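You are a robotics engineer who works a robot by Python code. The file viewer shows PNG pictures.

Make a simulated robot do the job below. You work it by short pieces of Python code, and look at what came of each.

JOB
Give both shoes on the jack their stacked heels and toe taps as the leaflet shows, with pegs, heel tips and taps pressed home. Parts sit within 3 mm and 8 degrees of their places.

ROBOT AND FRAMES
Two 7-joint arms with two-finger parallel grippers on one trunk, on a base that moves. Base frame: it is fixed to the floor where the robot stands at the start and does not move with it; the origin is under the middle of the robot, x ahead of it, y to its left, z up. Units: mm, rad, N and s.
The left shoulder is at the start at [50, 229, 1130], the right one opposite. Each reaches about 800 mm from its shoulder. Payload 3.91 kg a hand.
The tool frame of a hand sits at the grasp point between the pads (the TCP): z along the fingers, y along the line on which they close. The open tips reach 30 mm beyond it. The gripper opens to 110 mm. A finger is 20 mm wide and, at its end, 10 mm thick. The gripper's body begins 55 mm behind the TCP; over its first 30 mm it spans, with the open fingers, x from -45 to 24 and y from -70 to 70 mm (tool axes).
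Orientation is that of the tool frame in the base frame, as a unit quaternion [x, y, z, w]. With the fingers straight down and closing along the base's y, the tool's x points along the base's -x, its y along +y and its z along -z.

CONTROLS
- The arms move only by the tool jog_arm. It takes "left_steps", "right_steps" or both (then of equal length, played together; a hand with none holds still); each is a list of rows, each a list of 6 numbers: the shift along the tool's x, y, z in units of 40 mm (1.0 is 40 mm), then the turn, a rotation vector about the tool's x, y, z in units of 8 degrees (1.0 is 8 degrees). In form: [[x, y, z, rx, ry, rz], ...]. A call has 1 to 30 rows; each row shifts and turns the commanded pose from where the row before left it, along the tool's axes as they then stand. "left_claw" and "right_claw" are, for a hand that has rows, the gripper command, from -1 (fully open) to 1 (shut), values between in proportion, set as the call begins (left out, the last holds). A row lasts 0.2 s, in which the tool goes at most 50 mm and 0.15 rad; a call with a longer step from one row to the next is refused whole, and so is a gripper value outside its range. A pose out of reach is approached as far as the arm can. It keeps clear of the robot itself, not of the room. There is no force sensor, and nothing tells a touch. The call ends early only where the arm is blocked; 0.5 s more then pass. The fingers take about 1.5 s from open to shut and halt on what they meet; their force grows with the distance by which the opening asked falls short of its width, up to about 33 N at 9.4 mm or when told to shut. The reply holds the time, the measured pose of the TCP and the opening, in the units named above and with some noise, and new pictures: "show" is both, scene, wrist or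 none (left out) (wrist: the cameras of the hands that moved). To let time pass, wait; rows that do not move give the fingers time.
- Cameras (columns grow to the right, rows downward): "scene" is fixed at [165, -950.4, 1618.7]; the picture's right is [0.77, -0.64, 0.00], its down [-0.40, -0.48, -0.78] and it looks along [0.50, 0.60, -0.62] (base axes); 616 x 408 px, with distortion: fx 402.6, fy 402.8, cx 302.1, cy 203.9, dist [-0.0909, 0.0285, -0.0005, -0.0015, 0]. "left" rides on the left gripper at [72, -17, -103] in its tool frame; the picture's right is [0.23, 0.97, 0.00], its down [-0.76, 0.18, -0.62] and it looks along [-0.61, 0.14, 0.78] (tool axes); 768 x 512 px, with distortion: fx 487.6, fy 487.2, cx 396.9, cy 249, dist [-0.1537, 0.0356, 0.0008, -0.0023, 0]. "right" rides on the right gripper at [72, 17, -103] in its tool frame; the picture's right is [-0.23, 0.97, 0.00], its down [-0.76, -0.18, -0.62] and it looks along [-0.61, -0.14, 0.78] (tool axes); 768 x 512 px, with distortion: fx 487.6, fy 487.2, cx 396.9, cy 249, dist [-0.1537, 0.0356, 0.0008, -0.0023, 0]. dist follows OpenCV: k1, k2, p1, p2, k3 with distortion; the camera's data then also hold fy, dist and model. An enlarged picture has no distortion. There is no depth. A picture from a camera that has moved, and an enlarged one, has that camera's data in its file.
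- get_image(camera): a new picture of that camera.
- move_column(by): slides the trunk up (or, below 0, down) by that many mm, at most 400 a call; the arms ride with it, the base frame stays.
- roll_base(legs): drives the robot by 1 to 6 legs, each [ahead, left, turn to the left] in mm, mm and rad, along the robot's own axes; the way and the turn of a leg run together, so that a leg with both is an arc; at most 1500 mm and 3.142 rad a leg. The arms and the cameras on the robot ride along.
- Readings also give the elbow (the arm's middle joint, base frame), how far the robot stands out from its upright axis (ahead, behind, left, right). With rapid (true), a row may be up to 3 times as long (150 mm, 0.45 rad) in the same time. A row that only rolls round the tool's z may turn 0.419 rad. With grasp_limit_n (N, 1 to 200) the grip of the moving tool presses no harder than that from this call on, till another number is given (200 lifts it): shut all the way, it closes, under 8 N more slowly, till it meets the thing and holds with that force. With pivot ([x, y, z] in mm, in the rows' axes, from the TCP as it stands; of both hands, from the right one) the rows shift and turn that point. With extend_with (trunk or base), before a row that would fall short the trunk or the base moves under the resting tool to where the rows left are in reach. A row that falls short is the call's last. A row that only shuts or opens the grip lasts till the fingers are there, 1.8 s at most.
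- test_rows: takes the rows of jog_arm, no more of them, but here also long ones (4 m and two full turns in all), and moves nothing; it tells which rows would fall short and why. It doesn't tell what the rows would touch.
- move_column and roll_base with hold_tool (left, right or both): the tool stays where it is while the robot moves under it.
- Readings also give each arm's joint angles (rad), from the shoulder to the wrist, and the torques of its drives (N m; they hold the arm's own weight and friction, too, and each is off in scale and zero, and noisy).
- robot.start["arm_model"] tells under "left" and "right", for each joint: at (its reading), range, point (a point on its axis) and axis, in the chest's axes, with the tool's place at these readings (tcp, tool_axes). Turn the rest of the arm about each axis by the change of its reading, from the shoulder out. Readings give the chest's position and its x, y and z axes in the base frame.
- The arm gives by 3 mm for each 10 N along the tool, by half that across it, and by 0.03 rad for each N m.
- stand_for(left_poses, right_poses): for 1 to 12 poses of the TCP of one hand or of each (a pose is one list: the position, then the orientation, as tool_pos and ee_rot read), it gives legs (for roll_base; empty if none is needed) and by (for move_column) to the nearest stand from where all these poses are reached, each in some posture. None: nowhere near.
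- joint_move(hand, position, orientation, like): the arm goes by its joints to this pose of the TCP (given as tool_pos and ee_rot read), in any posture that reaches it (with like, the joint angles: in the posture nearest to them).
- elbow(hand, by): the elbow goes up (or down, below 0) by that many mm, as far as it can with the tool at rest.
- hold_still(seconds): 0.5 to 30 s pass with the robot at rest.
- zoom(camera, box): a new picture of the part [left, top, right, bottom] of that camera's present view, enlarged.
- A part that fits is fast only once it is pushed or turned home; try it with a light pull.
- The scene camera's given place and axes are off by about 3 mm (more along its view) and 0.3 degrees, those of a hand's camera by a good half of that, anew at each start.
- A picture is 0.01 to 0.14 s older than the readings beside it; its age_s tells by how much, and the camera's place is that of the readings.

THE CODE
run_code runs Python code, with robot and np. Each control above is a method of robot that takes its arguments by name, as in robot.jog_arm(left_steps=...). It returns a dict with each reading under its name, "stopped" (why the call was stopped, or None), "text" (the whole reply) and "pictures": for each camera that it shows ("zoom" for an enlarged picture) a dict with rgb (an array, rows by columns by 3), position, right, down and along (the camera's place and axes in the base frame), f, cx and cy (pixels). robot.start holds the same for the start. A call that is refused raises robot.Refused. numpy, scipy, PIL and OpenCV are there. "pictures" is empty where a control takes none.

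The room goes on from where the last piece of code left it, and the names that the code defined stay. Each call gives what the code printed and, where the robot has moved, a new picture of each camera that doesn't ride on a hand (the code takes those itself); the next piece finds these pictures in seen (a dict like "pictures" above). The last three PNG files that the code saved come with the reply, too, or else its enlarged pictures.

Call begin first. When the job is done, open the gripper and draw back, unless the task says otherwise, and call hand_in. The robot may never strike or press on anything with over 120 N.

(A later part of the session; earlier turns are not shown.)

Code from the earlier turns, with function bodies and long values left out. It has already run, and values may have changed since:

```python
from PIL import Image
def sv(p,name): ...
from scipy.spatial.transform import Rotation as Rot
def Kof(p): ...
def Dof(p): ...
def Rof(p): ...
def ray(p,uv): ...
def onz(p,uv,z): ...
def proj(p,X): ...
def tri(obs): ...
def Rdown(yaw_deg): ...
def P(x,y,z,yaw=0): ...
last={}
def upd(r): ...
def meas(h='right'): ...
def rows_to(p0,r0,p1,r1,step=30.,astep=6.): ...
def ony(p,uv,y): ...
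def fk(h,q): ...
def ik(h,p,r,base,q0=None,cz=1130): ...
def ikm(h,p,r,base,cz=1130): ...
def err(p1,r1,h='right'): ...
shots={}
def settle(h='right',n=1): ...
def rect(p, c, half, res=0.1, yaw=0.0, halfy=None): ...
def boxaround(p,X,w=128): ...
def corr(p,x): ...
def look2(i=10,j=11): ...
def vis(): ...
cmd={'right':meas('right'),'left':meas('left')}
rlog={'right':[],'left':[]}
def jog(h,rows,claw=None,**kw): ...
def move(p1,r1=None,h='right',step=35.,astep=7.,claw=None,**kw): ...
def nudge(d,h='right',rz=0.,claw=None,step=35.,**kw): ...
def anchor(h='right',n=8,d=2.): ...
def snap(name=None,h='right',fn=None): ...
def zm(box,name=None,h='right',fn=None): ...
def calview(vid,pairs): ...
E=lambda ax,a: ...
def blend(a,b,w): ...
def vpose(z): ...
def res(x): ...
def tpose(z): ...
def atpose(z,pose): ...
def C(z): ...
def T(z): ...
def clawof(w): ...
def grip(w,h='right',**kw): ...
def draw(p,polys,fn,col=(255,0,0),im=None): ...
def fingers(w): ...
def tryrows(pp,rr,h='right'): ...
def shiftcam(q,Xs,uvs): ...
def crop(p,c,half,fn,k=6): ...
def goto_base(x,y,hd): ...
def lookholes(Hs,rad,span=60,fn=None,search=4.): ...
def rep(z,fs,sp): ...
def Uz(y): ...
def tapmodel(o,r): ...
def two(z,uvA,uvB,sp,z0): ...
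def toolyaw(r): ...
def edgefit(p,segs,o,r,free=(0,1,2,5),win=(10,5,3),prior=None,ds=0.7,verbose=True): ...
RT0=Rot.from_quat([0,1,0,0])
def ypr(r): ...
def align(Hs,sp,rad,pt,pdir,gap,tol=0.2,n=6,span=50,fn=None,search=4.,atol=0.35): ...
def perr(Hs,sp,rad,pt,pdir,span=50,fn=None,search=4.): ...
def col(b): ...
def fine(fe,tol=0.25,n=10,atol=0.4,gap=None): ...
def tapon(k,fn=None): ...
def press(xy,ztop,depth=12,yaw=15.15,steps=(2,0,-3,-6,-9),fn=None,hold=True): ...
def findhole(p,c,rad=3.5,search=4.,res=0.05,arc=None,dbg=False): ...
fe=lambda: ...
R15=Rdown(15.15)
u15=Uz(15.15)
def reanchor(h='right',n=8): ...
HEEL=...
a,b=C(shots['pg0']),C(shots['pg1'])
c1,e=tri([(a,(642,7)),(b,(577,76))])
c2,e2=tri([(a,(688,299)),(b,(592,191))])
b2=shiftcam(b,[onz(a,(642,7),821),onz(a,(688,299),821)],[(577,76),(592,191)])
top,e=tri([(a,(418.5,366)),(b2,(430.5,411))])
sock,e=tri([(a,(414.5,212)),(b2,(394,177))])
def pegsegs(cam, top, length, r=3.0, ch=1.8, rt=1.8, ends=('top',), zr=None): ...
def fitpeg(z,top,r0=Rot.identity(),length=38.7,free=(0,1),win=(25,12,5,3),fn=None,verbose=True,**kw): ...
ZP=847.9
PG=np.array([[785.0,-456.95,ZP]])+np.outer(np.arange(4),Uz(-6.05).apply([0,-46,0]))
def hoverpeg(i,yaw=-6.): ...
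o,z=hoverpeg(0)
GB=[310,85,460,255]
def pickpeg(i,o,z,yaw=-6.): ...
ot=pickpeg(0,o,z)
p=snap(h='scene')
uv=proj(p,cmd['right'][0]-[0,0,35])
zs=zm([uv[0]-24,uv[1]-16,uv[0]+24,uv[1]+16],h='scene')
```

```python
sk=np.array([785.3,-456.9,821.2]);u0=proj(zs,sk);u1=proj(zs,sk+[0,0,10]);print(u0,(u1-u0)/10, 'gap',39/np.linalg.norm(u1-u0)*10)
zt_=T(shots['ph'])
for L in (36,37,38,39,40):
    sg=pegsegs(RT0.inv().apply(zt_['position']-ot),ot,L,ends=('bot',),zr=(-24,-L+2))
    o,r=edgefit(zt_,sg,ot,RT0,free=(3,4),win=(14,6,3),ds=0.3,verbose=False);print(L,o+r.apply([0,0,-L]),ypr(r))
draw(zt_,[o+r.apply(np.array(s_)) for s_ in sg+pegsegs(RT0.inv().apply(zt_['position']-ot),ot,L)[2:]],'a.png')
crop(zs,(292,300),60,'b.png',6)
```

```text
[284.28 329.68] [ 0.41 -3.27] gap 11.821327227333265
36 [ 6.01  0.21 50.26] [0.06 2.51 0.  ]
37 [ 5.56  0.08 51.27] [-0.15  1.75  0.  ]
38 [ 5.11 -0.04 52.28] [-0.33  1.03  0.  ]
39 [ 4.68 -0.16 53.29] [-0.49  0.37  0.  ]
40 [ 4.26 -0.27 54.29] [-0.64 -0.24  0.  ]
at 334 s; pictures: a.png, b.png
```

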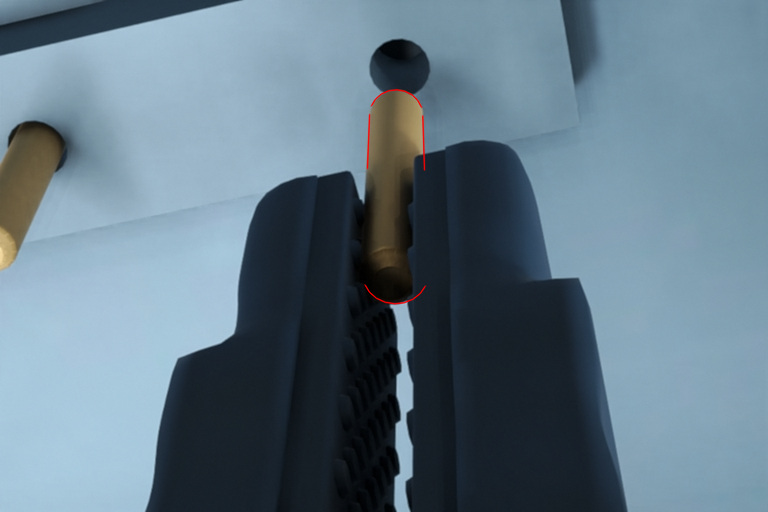

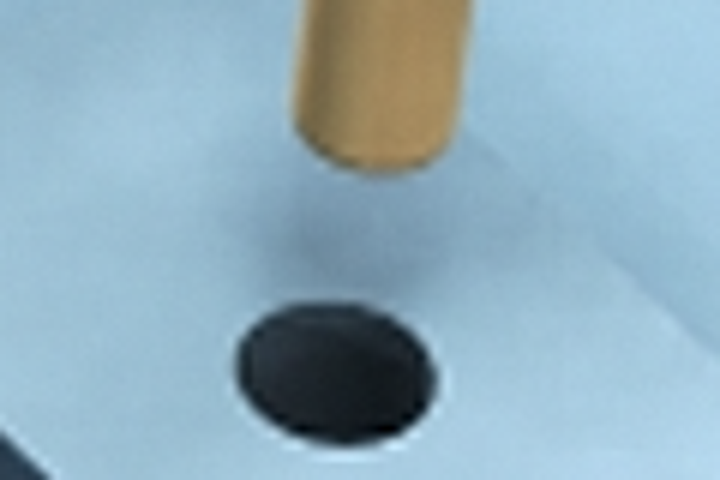

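```python
LP=39.7
def heldpeg(ot,fn=None):
    z=T(zm(GB));sg=pegsegs(RT0.inv().apply(z['position']-ot),ot,LP,ends=('bot',),zr=(-24,-LP+2))
    o,r=edgefit(z,sg,ot,RT0,free=(3,4),win=(10,5,3),ds=0.3,verbose=False)
    if fn: draw(z,[o+r.apply(np.array(s_)) for s_ in sg+pegsegs(RT0.inv().apply(z['position']-ot),ot,LP)[2:]],fn)
    print(' peg end',o+r.apply([0,0,-LP]),'tilt',ypr(r));return o+r.apply([0,0,-LP+0.4])
def herr(Hc,pt,fn=None):
    p=C(snap());z=C(zm(boxaround(p,Hc,128)))
    if fn: sv(z,fn)
    f=findhole(z,Hc,3.37,3.5)
    if f is None: print('no hole');return None
    o=z['position'];h=o+(f[0]-o)*3.381/f[1];tp,tr=z['pose']
    print('   hole',h,'r',round(f[1],3),'mad',round(f[2],3),f[3])
    return h-(tp+tr.apply(pt)),0.,h
def overhole(k,j,pt):
    Hc=HEEL[k][j]
    move([730,-400,1010],Rdown(0));move([700,-120,1030],R15)
    move(Hc-R15.apply(pt)+[0,0,55],R15);move(Hc-R15.apply(pt)+[0,0,24],R15,step=12);settle()
PT=heldpeg(ot)
col(-0.01)
nudge([0,0,50]);overhole('R',1,PT)
res_=fine(lambda:herr(HEEL['R'][1],PT,'a.png'),tol=0.3,gap=23.)
heldpeg(ot,'b.png')
```

```text
peg end [ 4.4  -0.24 53.99] tilt [-0.59 -0.05  0.  ]
   hole [733.22   5.56 918.05] r 3.391 mad 0.025 96
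  e [  0.19   1.82 -22.46] 0.0
   hole [733.22   6.94 918.84] r 3.406 mad 0.025 96
  e [ -0.25   0.82 -22.97] 0.0
   hole [733.25   6.13 918.21] r 3.395 mad 0.025 96
  e [ -0.17  -0.54 -22.45] 0.0
   hole [732.57   6.57 918.76] r 3.405 mad 0.025 96
  e [ -0.39  -0.39 -22.5 ] 0.0
   hole [733.35   6.09 918.4 ] r 3.398 mad 0.023 96
  e [  0.03   0.01 -22.95] 0.0
 peg end [ 4.33 -0.33 53.99] tilt [-0.73 -0.14  0.  ]
at 347 s; pictures: scene, a.png, b.png
```

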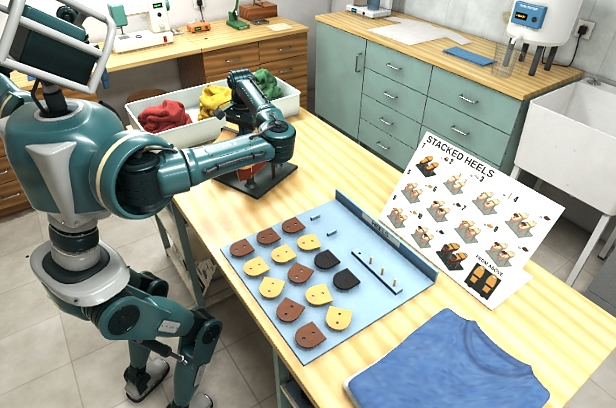

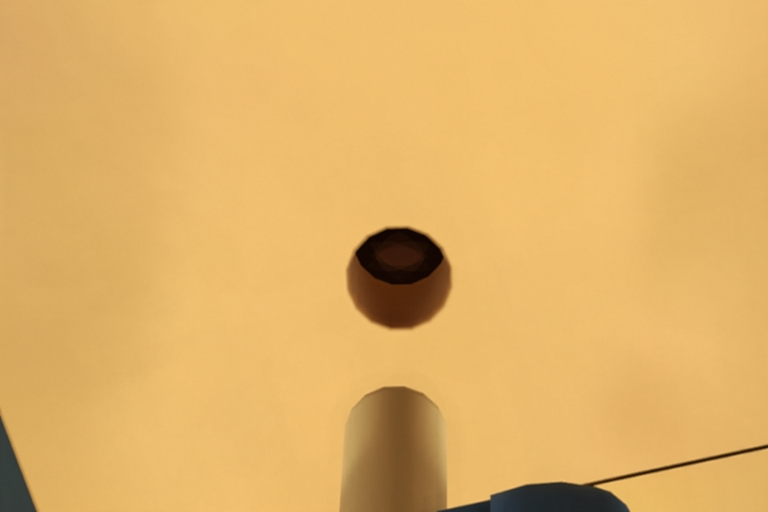

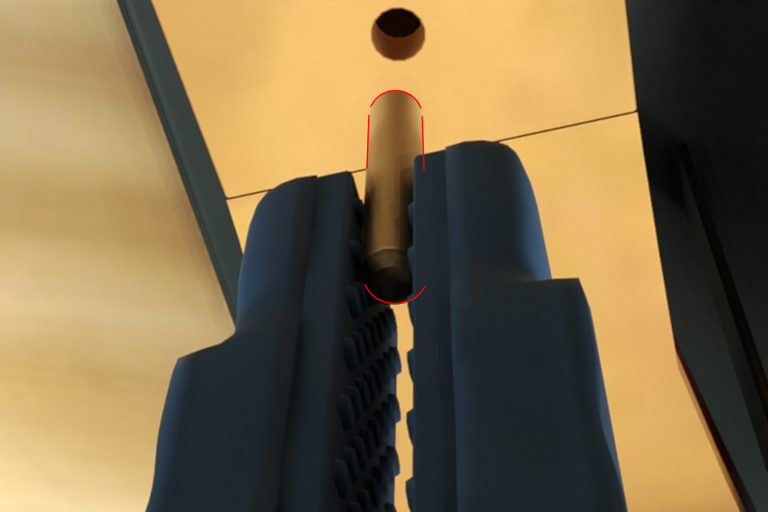

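```python
def strip(ims,fn,crop_=None):
    if crop_: ims=[np.asarray(i)[crop_[1]:crop_[3],crop_[0]:crop_[2]] for i in ims]
    Image.fromarray(np.hstack(ims).astype(np.uint8)).save(fn)
IB=[332,90,460,175]
ims=[]
for b in (-21,-3.5,-3.5):
    col(b);ims.append(zm(IB)['rgb']);print(rlog['right'][-1],last['right_joint torques'])
strip(ims,'a.png',(150,0,600,512));heldpeg(ot)
```

```text
[ 0.76 -1.93  0.81  0.11  0.02  0.02] [14.47, 0.84, 5.75, 0.37, -0.03, 0.25, -0.03]
[-0.34 -2.03 -0.39  0.11  0.02  0.02] [14.13, 0.46, 5.85, 0.4, 0.01, 0.31, -0.01]
[ 0.76 -1.33  0.01  0.23  0.03  0.02] [12.99, 0.52, 5.01, 0.52, 0.08, 0.3, 0.0]
 peg end [ 3.63 -0.37 53.98] tilt [-0.78 -1.15  0.  ]
at 350 s; pictures: scene, a.png
```

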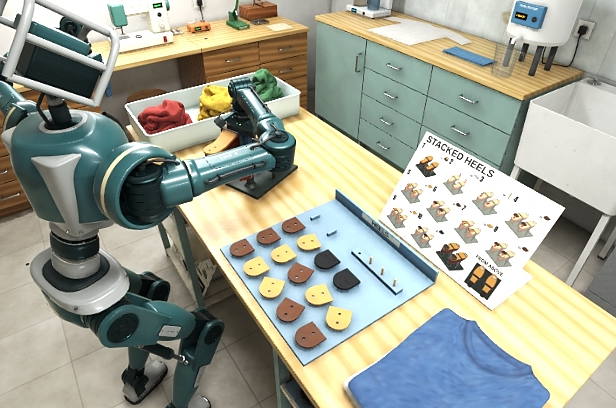

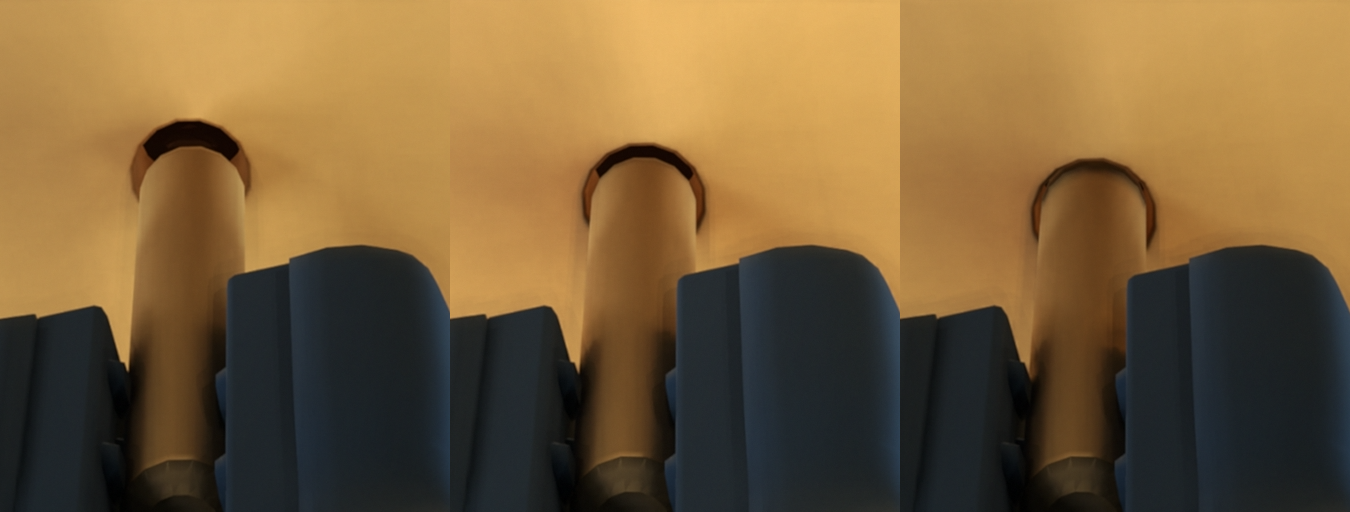

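```python
def holetool(Hc,fn=None):
    p=C(snap());z=C(zm(boxaround(p,Hc,128)));f=findhole(z,Hc,3.37,3.5)
    o=z['position'];h=o+(f[0]-o)*3.381/f[1];tp,tr=z['pose'];return tr.inv().apply(h-tp)
print(holetool(HEEL['R'][0]))
z=zm([355,105,430,160]);sv(z,'a.png')
p=snap(h='left',fn='b.png')
print(last['left_tool_pos'],last['left_joint angles'],last['chest position'])
```

```text
[30.05 -0.13 49.92]
[429.2, 419.9, 1127.9] [2.922, 1.433, -2.332, 2.049, -1.148, 2.011, -2.159] [235.9, -30.5, 1129.1]
at 350 s; pictures: a.png, b.png
```

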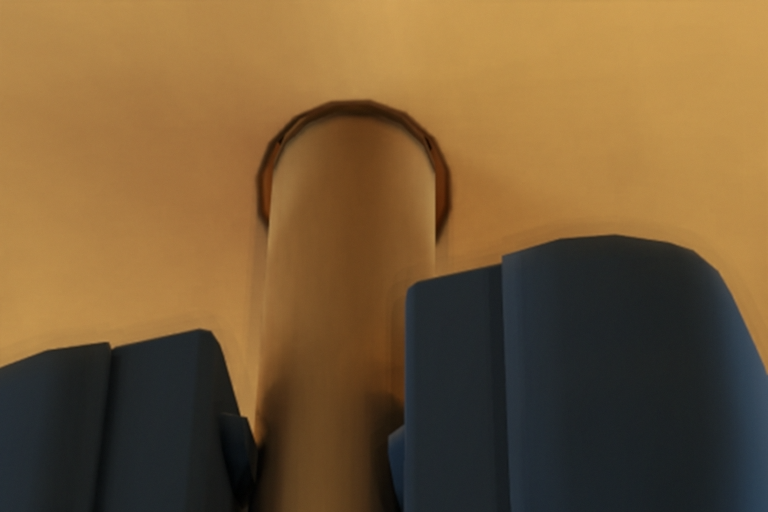

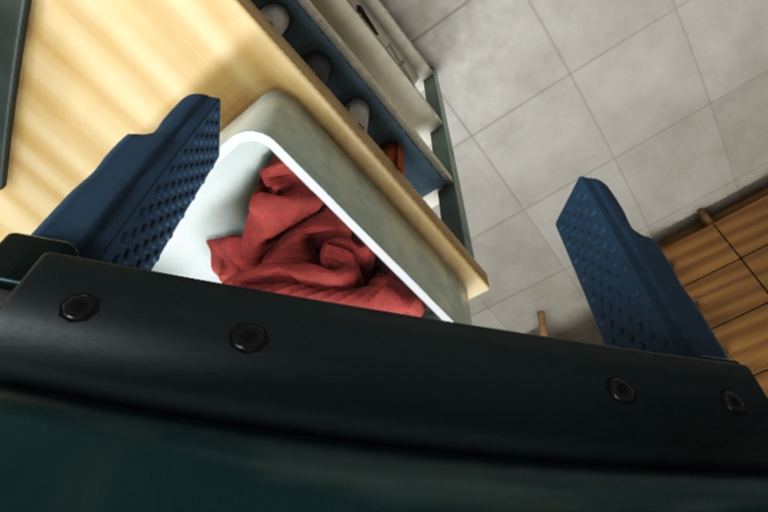

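```python
ims=[]
for b in (-2,-2,-2,-2):
    col(b);ims.append(zm(GB)['rgb']);print(holetool(HEEL['R'][0]),rlog['right'][-1],last['right_joint torques'][:4])
strip(ims,'a.png',(250,30,550,330))
```

```text
[30.05 -0.14 49.65] [ 0.66 -1.33  1.81  0.24 -0.08  0.02] [11.94, 0.47, 4.24, 0.29]
[30.1  -0.12 48.36] [ 0.26 -2.63  3.91  0.24 -0.08  0.02] [10.78, -0.06, 3.86, 0.12]
[30.01 -0.1  46.54] [ 0.16 -1.23  3.91  0.24 -0.08  0.02] [10.85, -0.01, 3.57, 0.4]
[29.99 -0.11 44.69] [ 0.26 -1.73  4.21  0.24 -0.08  0.02] [10.54, 0.58, 3.44, 0.46]
at 352 s; pictures: scene, a.png
```

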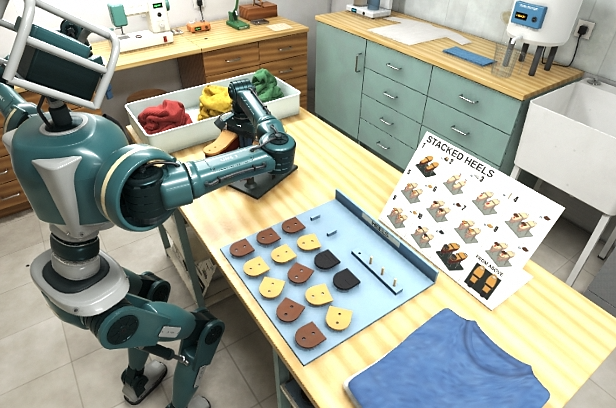

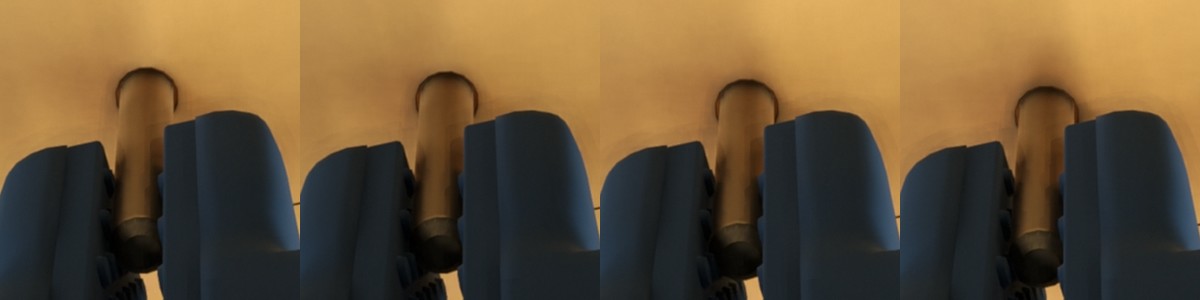

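```python
print(grip(0,grasp_limit_n=200))
ims=[]
for b in (-0.01,-2,-2,-2):
    if b<-1: col(b)
    ims.append(zm(GB)['rgb']);print(holetool(HEEL['R'][0]),rlog['right'][-1],last['right_joint torques'][:4])
strip(ims,'a.png',(250,30,550,330))
```

```text
4.7
[30.01 -0.05 44.51] [ 0.26 -1.73  4.21  0.14 -0.21  0.02] [11.17, 0.32, 3.85, 0.22]
[29.99 -0.08 42.7 ] [ 0.56 -1.93  4.31  0.14 -0.21  0.02] [10.73, 0.52, 3.51, 0.35]
[30.1  -0.06 40.89] [ 0.46 -2.03  4.71  0.14 -0.21  0.02] [11.1, -0.06, 3.44, 0.03]
[30.09 -0.06 40.7 ] [ 0.46 -2.03  6.51  0.16 -0.33  0.02] [8.79, -0.04, 2.13, 0.25]
at 355 s; pictures: scene, a.png
```

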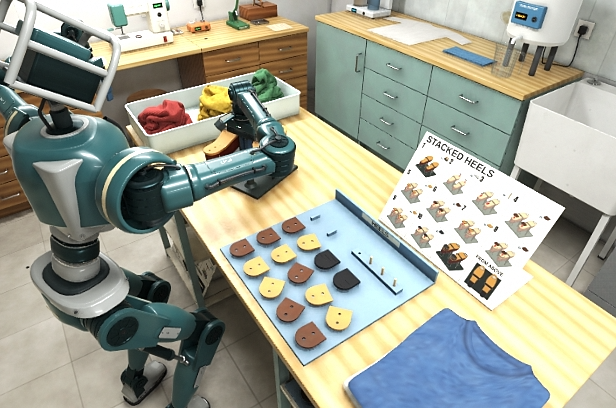

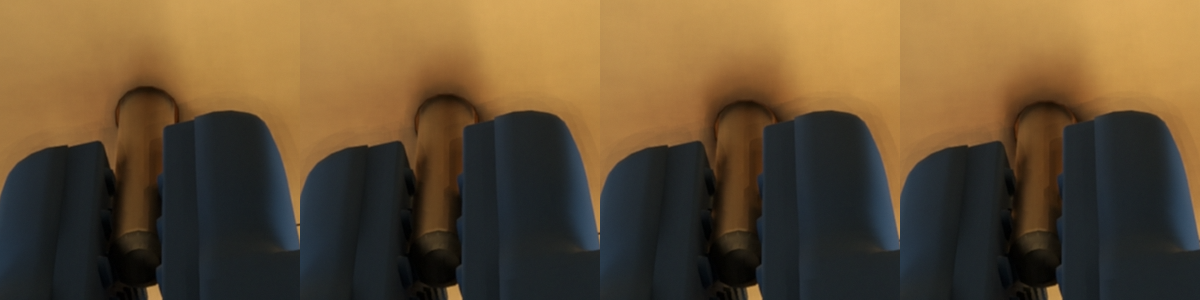

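```python
col(6);print(grip(16));nudge([0,0,30],step=10);grip(0)
ZH=918.0
press(HEEL['R'][1][:2]+u15.apply([0,0,0])[:2],ZH+30.1,depth=10,steps=(3,0,-3,-6),fn='a.png')
print(last['chest position'],last['trunk travel left (down, up)'])
```

```text
15.7
   3 z 950.9 dev [ 1.75 -3.2  -0.2   0.02 -0.11  0.02] [14.28, 1.08, 5.54, 0.64]
   0 z 947.1 dev [ 2.05 -1.5  -1.    0.02 -0.11  0.02] [14.22, 0.81, 5.53, 0.23]
   -3 z 947.1 dev [ 2.45 -1.    2.    0.13 -0.1   0.02] [12.06, 0.19, 4.22, -0.18]
   -6 z 946.5 dev [ 0.25 -1.8   4.4   0.27 -0.31  0.02] [8.94, 1.03, 2.79, 0.35]
   -10 z 946.6 dev [ 0.45 -1.3   8.5   0.3  -0.54  0.14] [5.86, 0.58, 0.39, 0.01]
[233.9, -30.1, 1124.0] [-341.0, 162.0]
at 365 s; pictures: scene, a.png
```

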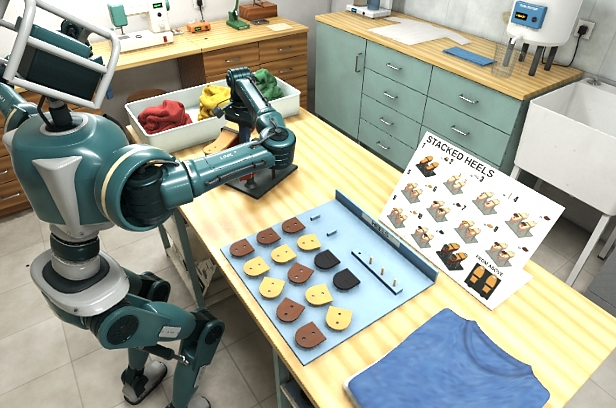

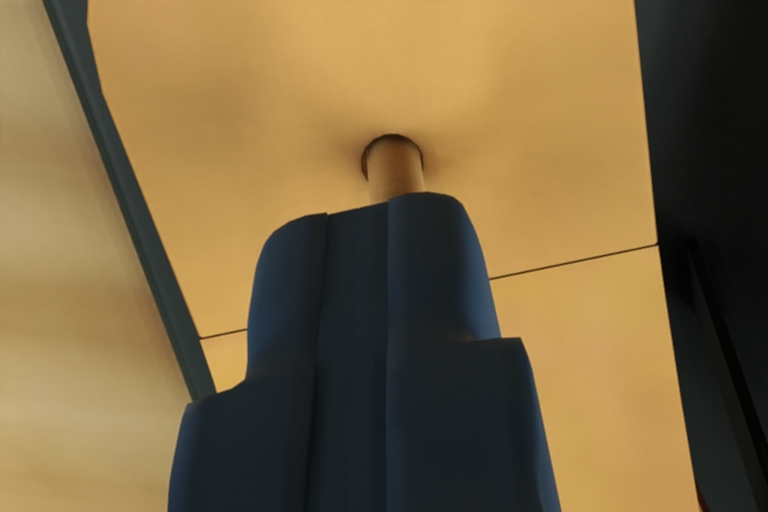

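```python
c=HEEL['R'][1]
move([c[0]-1,c[1]+1.5,947+33],R15,step=10)
for s_ in (0,-2,-5,-9,-13):
    move([c[0]-1,c[1]+1.5,947+30+s_],R15,step=4);settle();print(s_,holetool(HEEL['R'][0]),rlog['right'][-1][:3],last['right_joint torques'][:4])
nudge([0,0,40],step=10);grip(60)
settle();p=C(snap());z=C(zm(boxaround(p,c+[-8,0,12],220)))
o,r=fitpeg(z,np.array([c[0],c[1],947.]),zr=(-2,-24),free=(0,1,3,4),fn='a.png');print(o,r.as_euler('xyz',degrees=True))
```

```text
0 [26.02 -0.04 59.57] [ 1.25 -2.    1.7 ] [13.3, 0.32, 5.03, 0.19]
-2 [26.07 -0.14 59.47] [ 1.15 -2.    3.6 ] [11.83, 0.57, 4.04, 0.13]
-5 [25.41 -0.23 59.21] [-1.25 -2.2   5.1 ] [9.28, 1.0, 2.58, 0.03]
-9 [25.36 -1.02 58.75] [-0.75 -1.6   9.2 ] [6.18, 1.22, 0.36, -0.11]
-13 [25.09 -1.3  57.67] [ 0.25 -0.8  12.9 ] [3.97, 1.11, -1.39, -0.23]
fit n 116 / 126 mad px 0.26 in 0.94
[733.34   4.43 947.  ] [ 0.79 -4.18 -0.03]
at 374 s; pictures: scene, a.png
```

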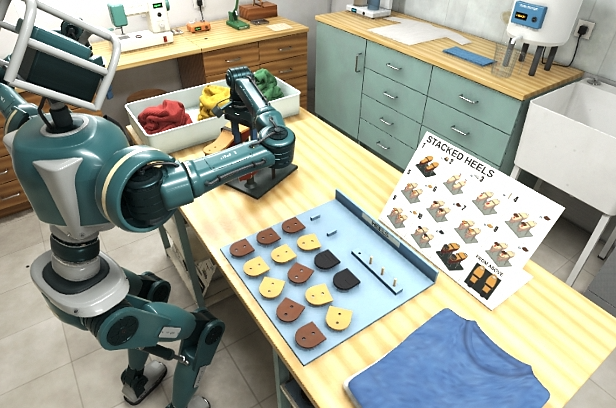

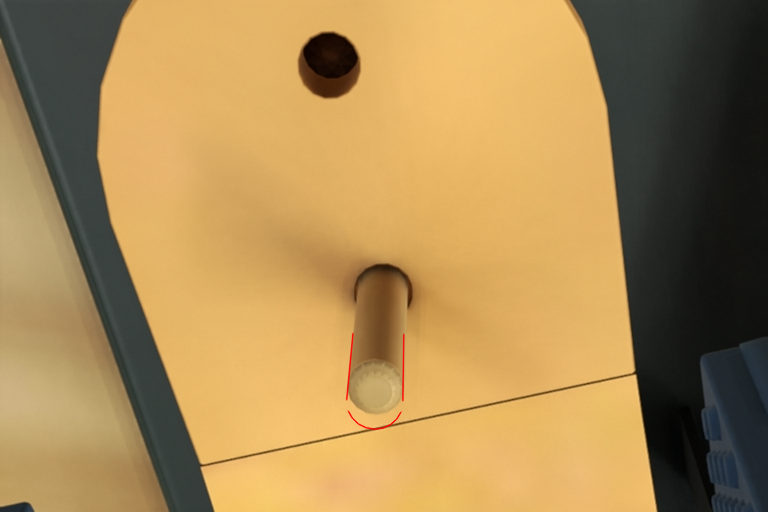

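```python
def anchored(z,Hc):
    # shift the camera so that the free hole (depth by its radius) lies at Hc
    f=findhole(z,Hc,3.37,3.5);o=z['position'];h=o+(f[0]-o)*3.381/f[1];q=dict(z);q['position']=o+(Hc-h);return q
za=anchored(z,HEEL['R'][0])
rr=Rdown(-55);move(c+Uz(-55).apply([0,0,70]),rr);settle();p=C(snap());zb=C(zm(boxaround(p,c+[-8,0,12],220)));sv(zb,'a.png');zb=anchored(zb,HEEL['R'][0])
for zz in (945,946,947,948):
    t0=np.r_[onz(za,(375,389),zz)[:2],zz]
    oa,_=fitpeg(za,t0,zr=(-2,-8),win=(5,3),verbose=False);ob,_=fitpeg(zb,oa,zr=(-2,-8),win=(12,6,3),verbose=False,fn='b.png');print(zz,u15.inv().apply(oa-c),u15.inv().apply(ob-c))
```

```text
945 [ 0.5  -0.82 27.5 ] [-0.67 -1.5  27.5 ]
946 [ 0.04 -0.71 28.5 ] [-0.72 -0.99 28.5 ]
947 [-0.42 -0.6  29.5 ] [-0.77 -0.51 29.5 ]
948 [-0.88 -0.49 30.5 ] [-0.8  -0.48 30.5 ]
at 377 s; pictures: scene, a.png, b.png
```

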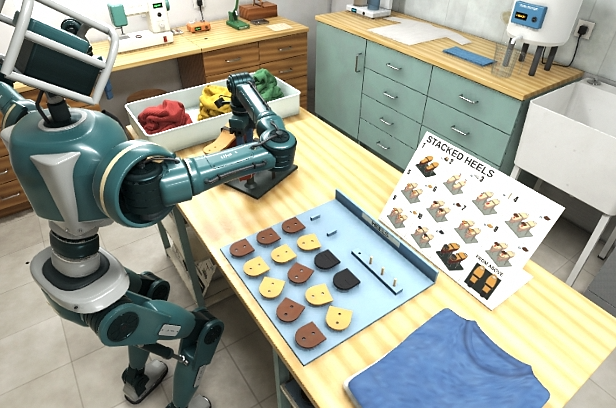

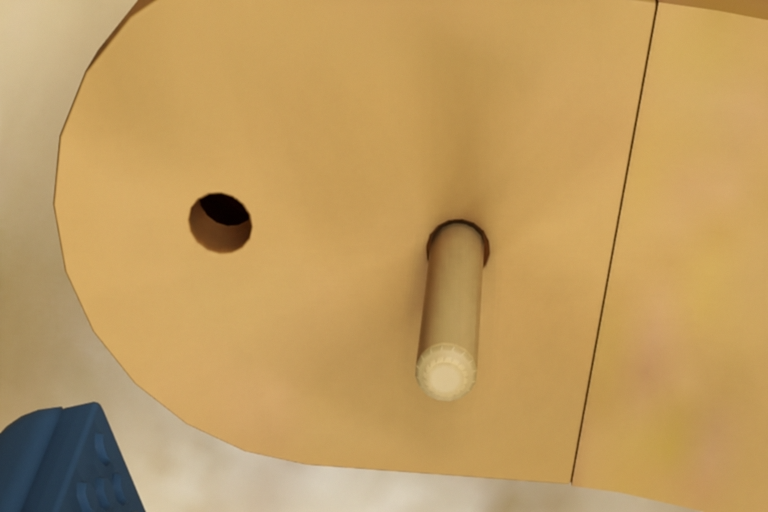

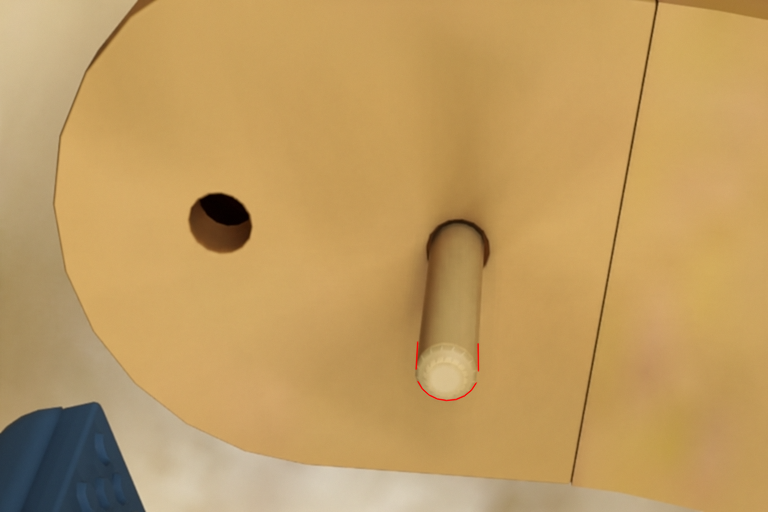

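```python
def gopeg(i):
    p,r=cmd['right'];move([p[0],p[1],1030],r);move([700,-150,1030],Rdown(5));move([740,-430,960],Rdown(-6));move(PG[i]+[-10,0,75],Rdown(-6))
    o,z=hoverpeg(i);ot=pickpeg(i,o,z);print(grip(0,grasp_limit_n=200));return ot
col(8)
ot=gopeg(1);PT=heldpeg(ot)
nudge([0,0,50]);overhole('R',0,PT)
res_=fine(lambda:herr(HEEL['R'][0],PT),tol=0.3,gap=23.)
heldpeg(ot,'b.png')
```

```text
fit n 116 / 116 mad px 0.25 in 1.0
peg [ 780.3  -502.12  847.9 ] [0.15 0.58 0.  ]
 in tool [ 3.85 -1.01 14.35]
 in tool [ 4.84 -0.41 14.5 ]
 in tool [ 4.54  0.44 14.96]
 in tool [ 5.04  0.42 15.16]
w 4.8 4.8
4.5
 peg end [ 3.66 -0.35 54.82] tilt [-1.11 -1.99  0.  ]
   hole [706.86  -0.87 918.15] r 3.393 mad 0.025 96
  e [ -0.59   0.88 -23.09] 0.0
   hole [708.08  -1.   918.4 ] r 3.398 mad 0.023 96
  e [  1.5   -0.09 -22.34] 0.0
   hole [708.56  -1.32 918.09] r 3.392 mad 0.024 96
  e [ -0.12  -0.06 -22.4 ] 0.0
 peg end [ 3.44 -0.08 54.82] tilt [-0.73 -2.32  0.  ]
at 409 s; pictures: scene, a.png, b.png
```

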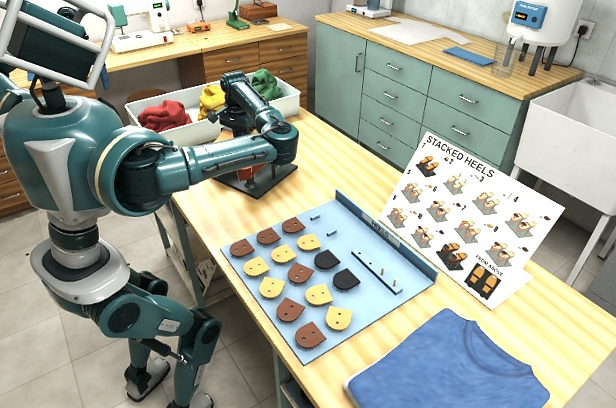

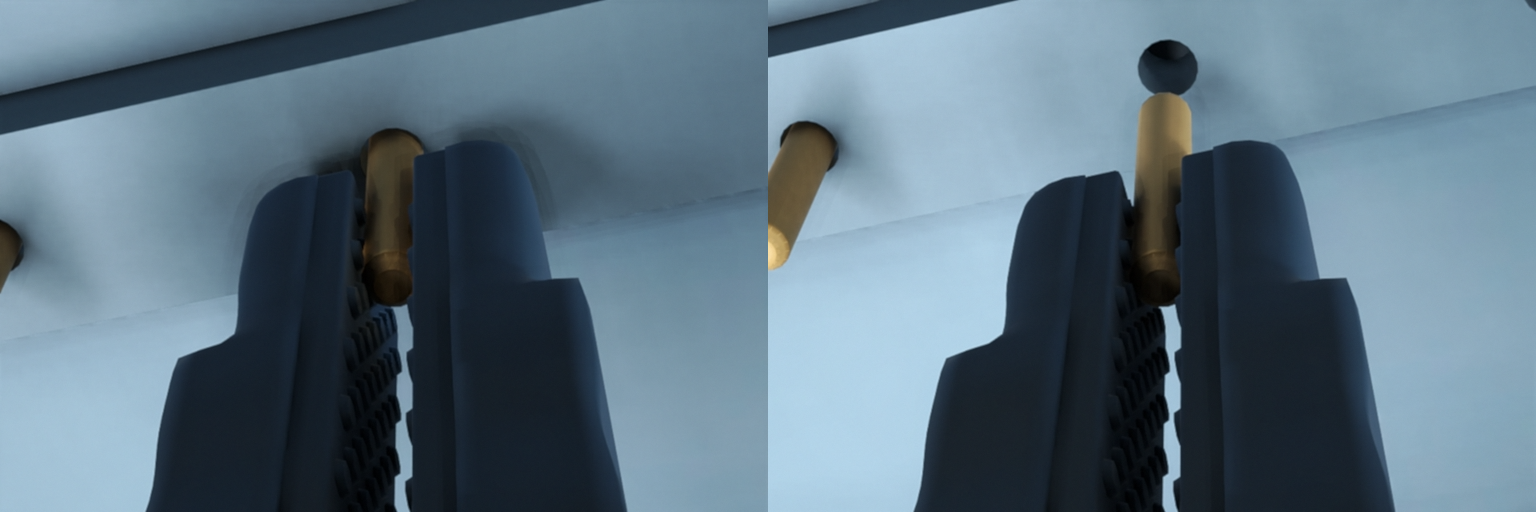

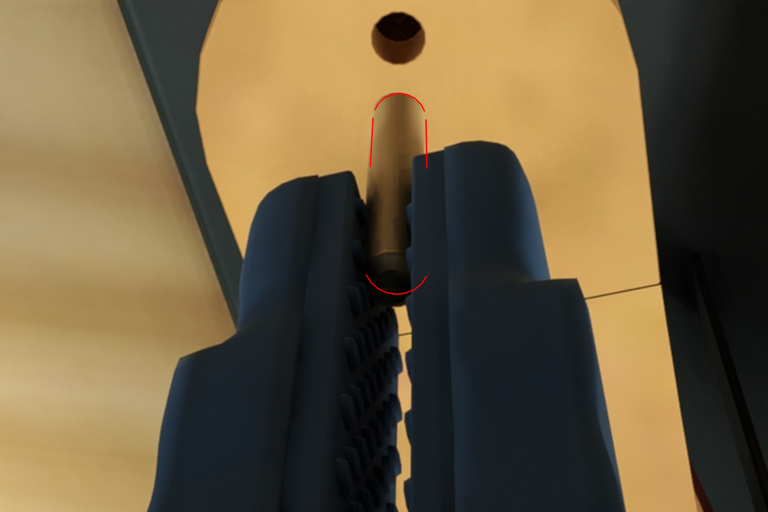

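```python
def pushpeg(gap,steps=(-3.5,-3.5,-4,-4,-3)):
    ims=[];col(-(gap-2));b0=rlog['right'][-1][2];t0=last['right_joint torques'][0];ims.append(zm(GB)['rgb']);tot=2
    for b in steps:
        col(b);tot+=b;ims.append(zm(GB)['rgb']);print(round(-tot,1),'dev',rlog['right'][-1][:3],'z',last['right_tool_pos'][2],'dT',round(last['right_joint torques'][0]-t0,1))
    strip(ims,'a.png',(290,30,500,330))
pushpeg(-res_[0][2])
```

```text
1.5 dev [ 0.78 -0.78  0.07] z 972.1 dT 0.1
5.0 dev [-0.02 -1.08  0.67] z 969.2 dT -1.2
9.0 dev [-0.22 -1.38  2.77] z 967.3 dT -2.8
13.0 dev [-0.22 -1.28  1.87] z 962.4 dT -3.5
16.0 dev [ 1.28 -1.08  4.47] z 962.0 dT -4.4
at 413 s; pictures: scene, a.png
```

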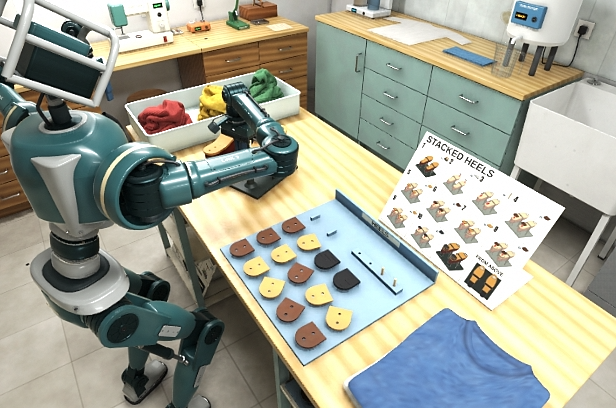

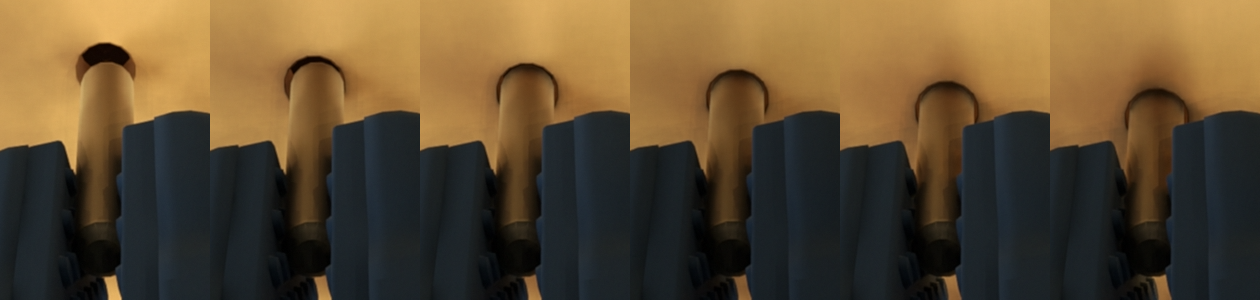

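```python
ims=[]
for b in (-2.5,-2.5):
    col(b);ims.append(zm(GB)['rgb']);print(rlog['right'][-1][:3],last['right_tool_pos'][2],last['right_joint torques'][0])
col(9);ims.append(zm(GB)['rgb']);print(rlog['right'][-1][:3]);grip(16);ims.append(zm(GB)['rgb']);strip(ims,'a.png',(290,30,500,330))
col(30);grip(70);c=HEEL['R'].mean(0)
move(c+[0,0,75],R15);settle();p=C(snap());za=C(zm(boxaround(p,c+[0,0,12],260)));sv(za,'b.png')
move(c+[0,0,75],Rdown(-60));settle();p=C(snap());zb=C(zm(boxaround(p,c+[0,0,12],260)));sv(zb,'c.png')
```

```text
[-0.22 -1.88  5.57] 960.6 7.56
[-1.12  0.32  6.57] 959.1 7.54
[-0.92  0.32 -2.23]
at 423 s; pictures: scene, a.png, b.png, c.png
```

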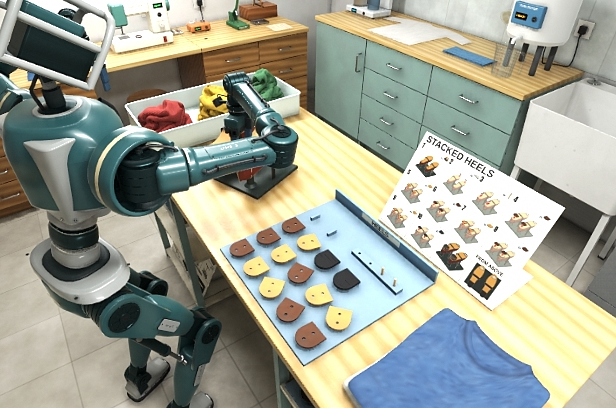

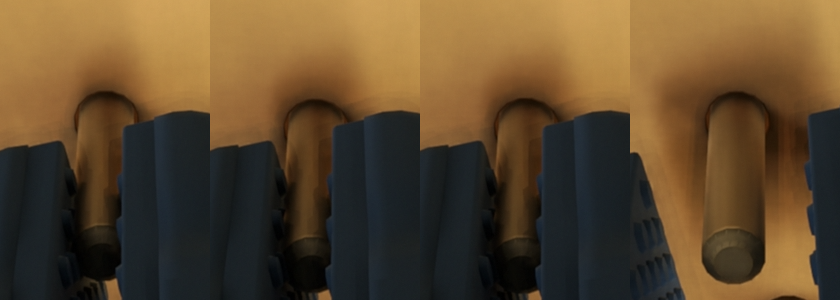

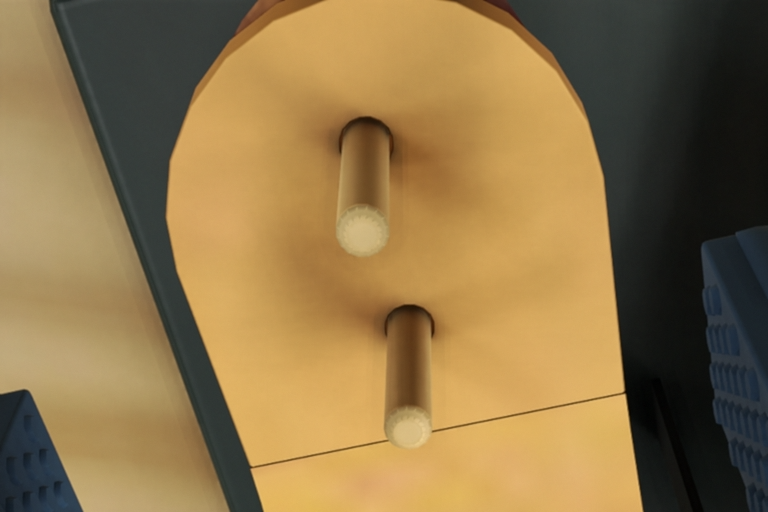

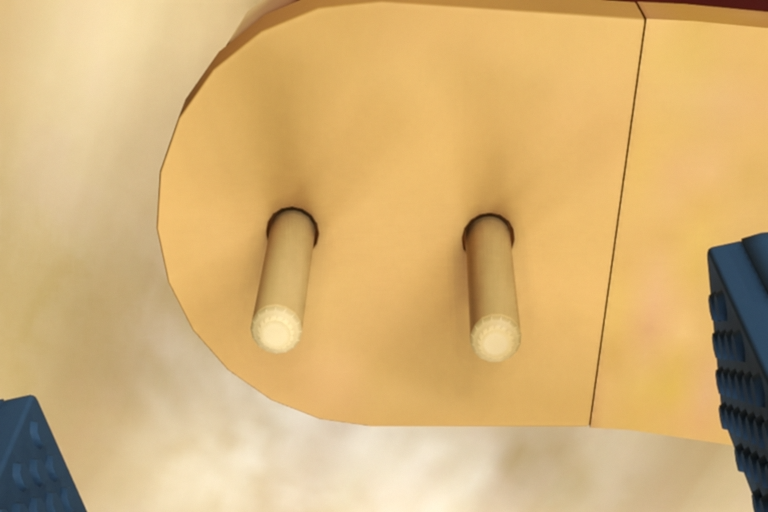

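```python
SA=onz(za,[(251,467),(625,393)],917.5);print(np.linalg.norm(SA[0]-SA[1]),u15.inv().apply(SA-c))
zb2=shiftcam(zb,SA,[(591,425),(645,18)])
for ua,ub in [((363,231),(276.5,329)),((408.5,427),(495,340))]:
    X,e=tri([(za,ua),(zb2,ub)]);print(u15.inv().apply(X-c),e)
for ua,ub in [((367,143),(293,233)),((410,327),(488,239))]:
    print(u15.inv().apply(onz(za,ua,917.5)-c),u15.inv().apply(onz(zb2,ub,917.5)-c))
```

```text
56.259335777115176 [[ 31.23 -28.02   0.  ]
 [ 31.45  28.24   0.  ]]
shift [0.11 0.8  0.56] [-1.84  0.1   1.56 -0.11]
[-12.15   0.23  29.58] [0.026828184782781855, 0.026828184782774423]
[13.37 -0.3  29.52] [0.1513785326165392, 0.1513785326167231]
[-11.87   0.3    0.  ] [-11.9   -0.11   0.  ]
[14.35  0.17  0.  ] [14.25 -0.14  0.  ]
at 423 s; pictures: none, as the robot has not moved
```

```python
move(HEEL['R'][0]+[0,0,80],R15);grip(0)
press(HEEL['R'][0][:2]+[0.5,1.0],947.1,depth=9,steps=(2,-2,-5))
print(last['chest position'])
ot=gopeg(2);PT=heldpeg(ot)
nudge([0,0,50]);overhole('L',1,PT)
res_=fine(lambda:herr(HEEL['L'][1],PT),tol=0.3,gap=23.)
heldpeg(ot,'b.png')
```

```text
2 z 948.3 dev [-1.05 -1.3  -0.8   0.21  0.14  0.14] [13.85, 0.32, 5.86, 0.87]
   -2 z 946.9 dev [-0.45 -0.3   1.8   0.36 -0.07  0.14] [10.84, 1.06, 4.19, 0.62]
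   -5 z 947.1 dev [-0.85  0.4   5.    0.36 -0.07  0.14] [8.3, 0.81, 2.53, -0.03]
   -9 z 946.8 dev [-0.45  0.5   8.7   0.51 -0.39  0.25] [6.11, 1.21, 0.86, 0.06]
[234.8, -30.2, 1168.6]
fit n 116 / 116 mad px 0.25 in 1.0
peg [ 775.2  -547.78  847.9 ] [-0.11  0.66  0.  ]
 in tool [ 3.58  0.79 14.7 ]
 in tool [ 4.33  0.06 15.1 ]
w 4.4 4.4
4.4
 peg end [ 4.34 -0.19 54.8 ] tilt [-0.36  0.01  0.  ]
   hole [695.74 145.15 918.57] r 3.401 mad 0.025 96
  e [  1.19   2.1  -23.04] 0.0
   hole [695.38 145.51 918.71] r 3.404 mad 0.025 96
  e [ -0.75   0.29 -22.6 ] 0.0
   hole [696.43 144.99 918.52] r 3.4 mad 0.023 96
  e [  0.56  -0.68 -22.88] 0.0
   hole [697.08 144.52 918.3 ] r 3.396 mad 0.024 96
  e [  0.6  -0.7 -22.9] 0.0
   hole [696.09 145.24 918.49] r 3.4 mad 0.024 96
  e [ -1.16   0.83 -22.86] 0.0
   hole [696.47 144.5  918.12] r 3.393 mad 0.023 96
  e [  0.62  -0.6  -22.87] 0.0
   hole [696.36 144.28 918.47] r 3.399 mad 0.023 96
  e [ -0.23  -0.11 -22.58] 0.0
 peg end [ 4.26 -0.25 54.8 ] tilt [-0.45 -0.09  0.  ]
at 464 s; pictures: scene, a.png, b.png
```

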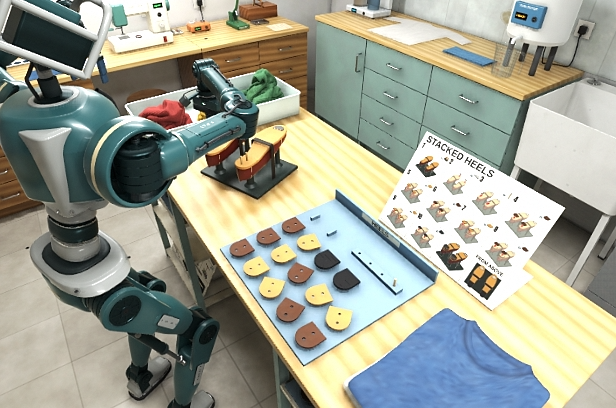

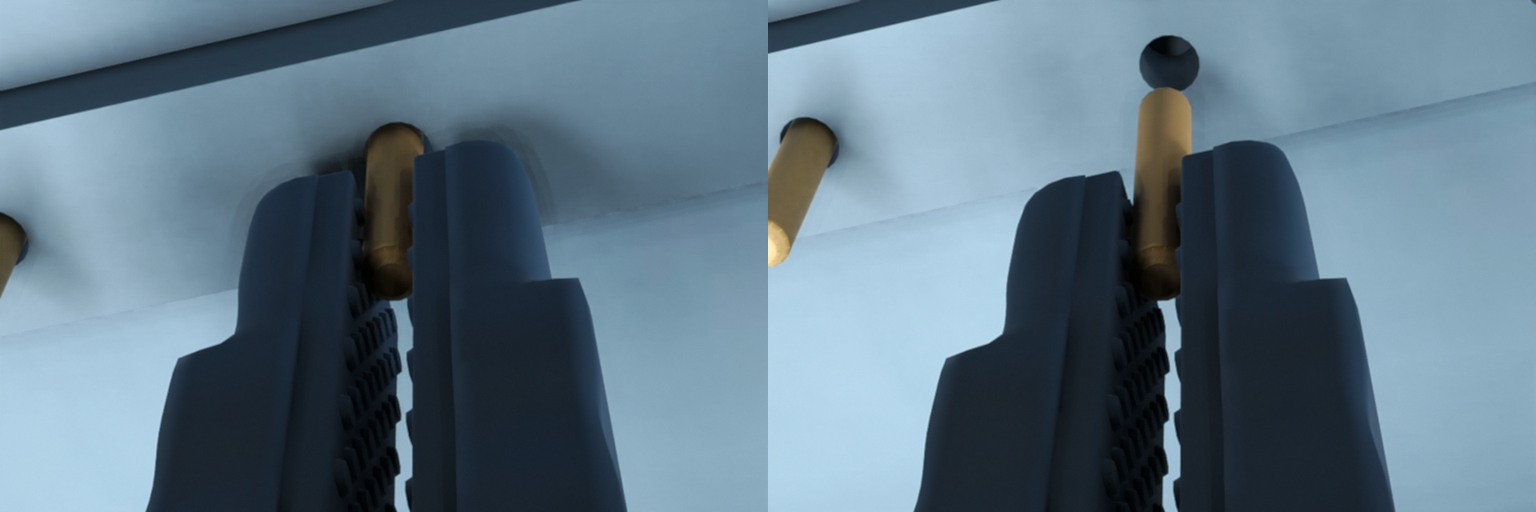

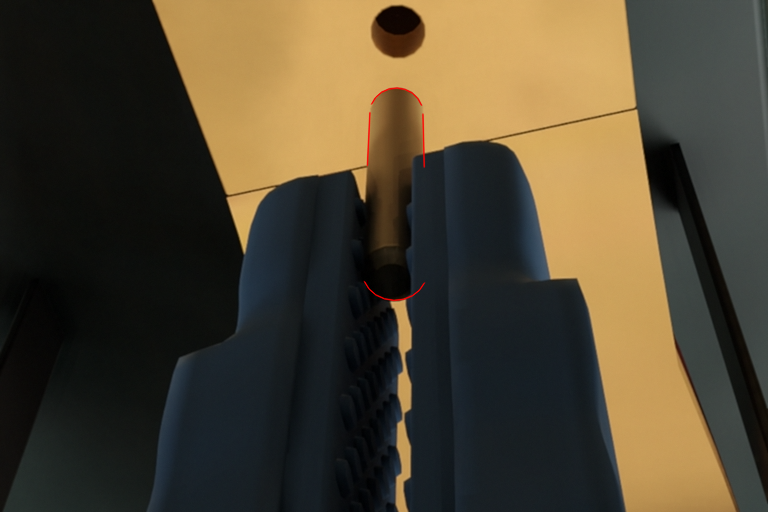

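```python
pushpeg(-res_[0][2],steps=(-3.5,-3.5,-4,-4,-3,-2.5));print(holetool(HEEL['L'][0]))
```

```text
1.5 dev [ 0.64 -1.35 -0.02] z 971.8 dT -0.2
5.0 dev [ 1.94 -1.75  1.08] z 969.4 dT -1.9
9.0 dev [ 0.24 -1.35  1.48] z 965.8 dT -3.2
13.0 dev [-0.06 -1.05  2.68] z 963.0 dT -3.1
16.0 dev [-0.06 -1.05  5.28] z 962.6 dT -5.6
18.5 dev [ 0.44 -1.15  4.28] z 959.1 dT -5.6
[30.69 -0.06 41.55]
at 469 s; pictures: scene, a.png
```

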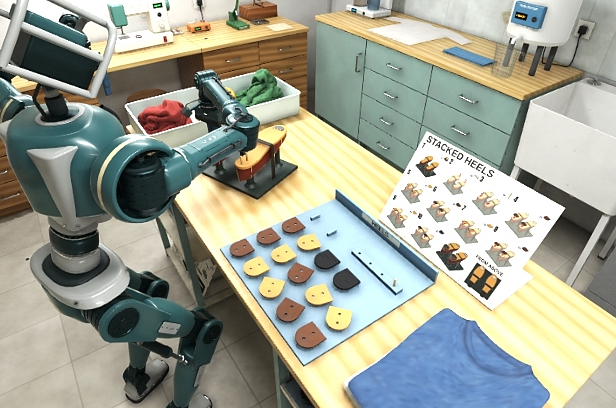

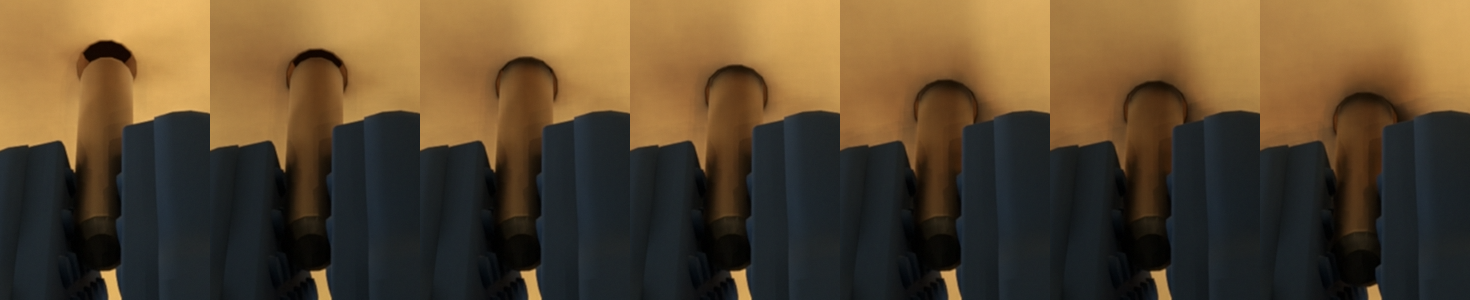

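```python
col(6);grip(16);nudge([0,0,32],step=10);grip(0)
HEEL['L']=HEEL['L']+[0.8,0.6,0]
press(HEEL['L'][1][:2]+[0,0.5],947.1,depth=9,steps=(2,-2,-5))
nudge([0,0,40]);col(-25);print(last['chest position'])
ot=gopeg(3);PT=heldpeg(ot)
nudge([0,0,50]);overhole('L',0,PT)
res_=fine(lambda:herr(HEEL['L'][0],PT),tol=0.3,gap=23.)
heldpeg(ot,'b.png')
```

```text
2 z 948.6 dev [-1.45 -0.7  -0.5   0.02 -0.11  0.02] [15.0, 0.41, 5.36, 0.75]
   -2 z 948.0 dev [-1.35 -1.3   2.9   0.13 -0.1   0.02] [12.08, 0.59, 3.72, 0.75]
   -5 z 947.9 dev [-1.25 -1.1   5.8   0.13 -0.1  -0.09] [9.44, 0.03, 2.22, 0.23]
   -9 z 947.7 dev [-0.85 -1.    9.6   0.5  -0.28 -0.09] [6.15, 0.76, 0.45, -0.19]
[236.4, -30.4, 1127.3]
fit n 116 / 116 mad px 0.25 in 1.0
peg [ 771.25 -592.69  847.9 ] [0.79 1.49 0.  ]
 in tool [ 4.98 -0.02 14.32]
w 4.4 4.4
4.3
 peg end [ 5.31 -0.32 54.02] tilt [-0.43  0.48  0.  ]
   hole [671.19 139.11 918.88] r 3.407 mad 0.024 96
  e [  0.68   2.27 -21.76] 0.0
   hole [670.62 139.28 919.11] r 3.412 mad 0.017 96
  e [ -1.06   0.4  -22.74] 0.0
   hole [671.11 139.17 919.27] r 3.415 mad 0.024 96
  e [  0.28   0.04 -22.75] 0.0
 peg end [ 5.19 -0.37 54.02] tilt [-0.5   0.31  0.  ]
at 505 s; pictures: scene, a.png, b.png
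```

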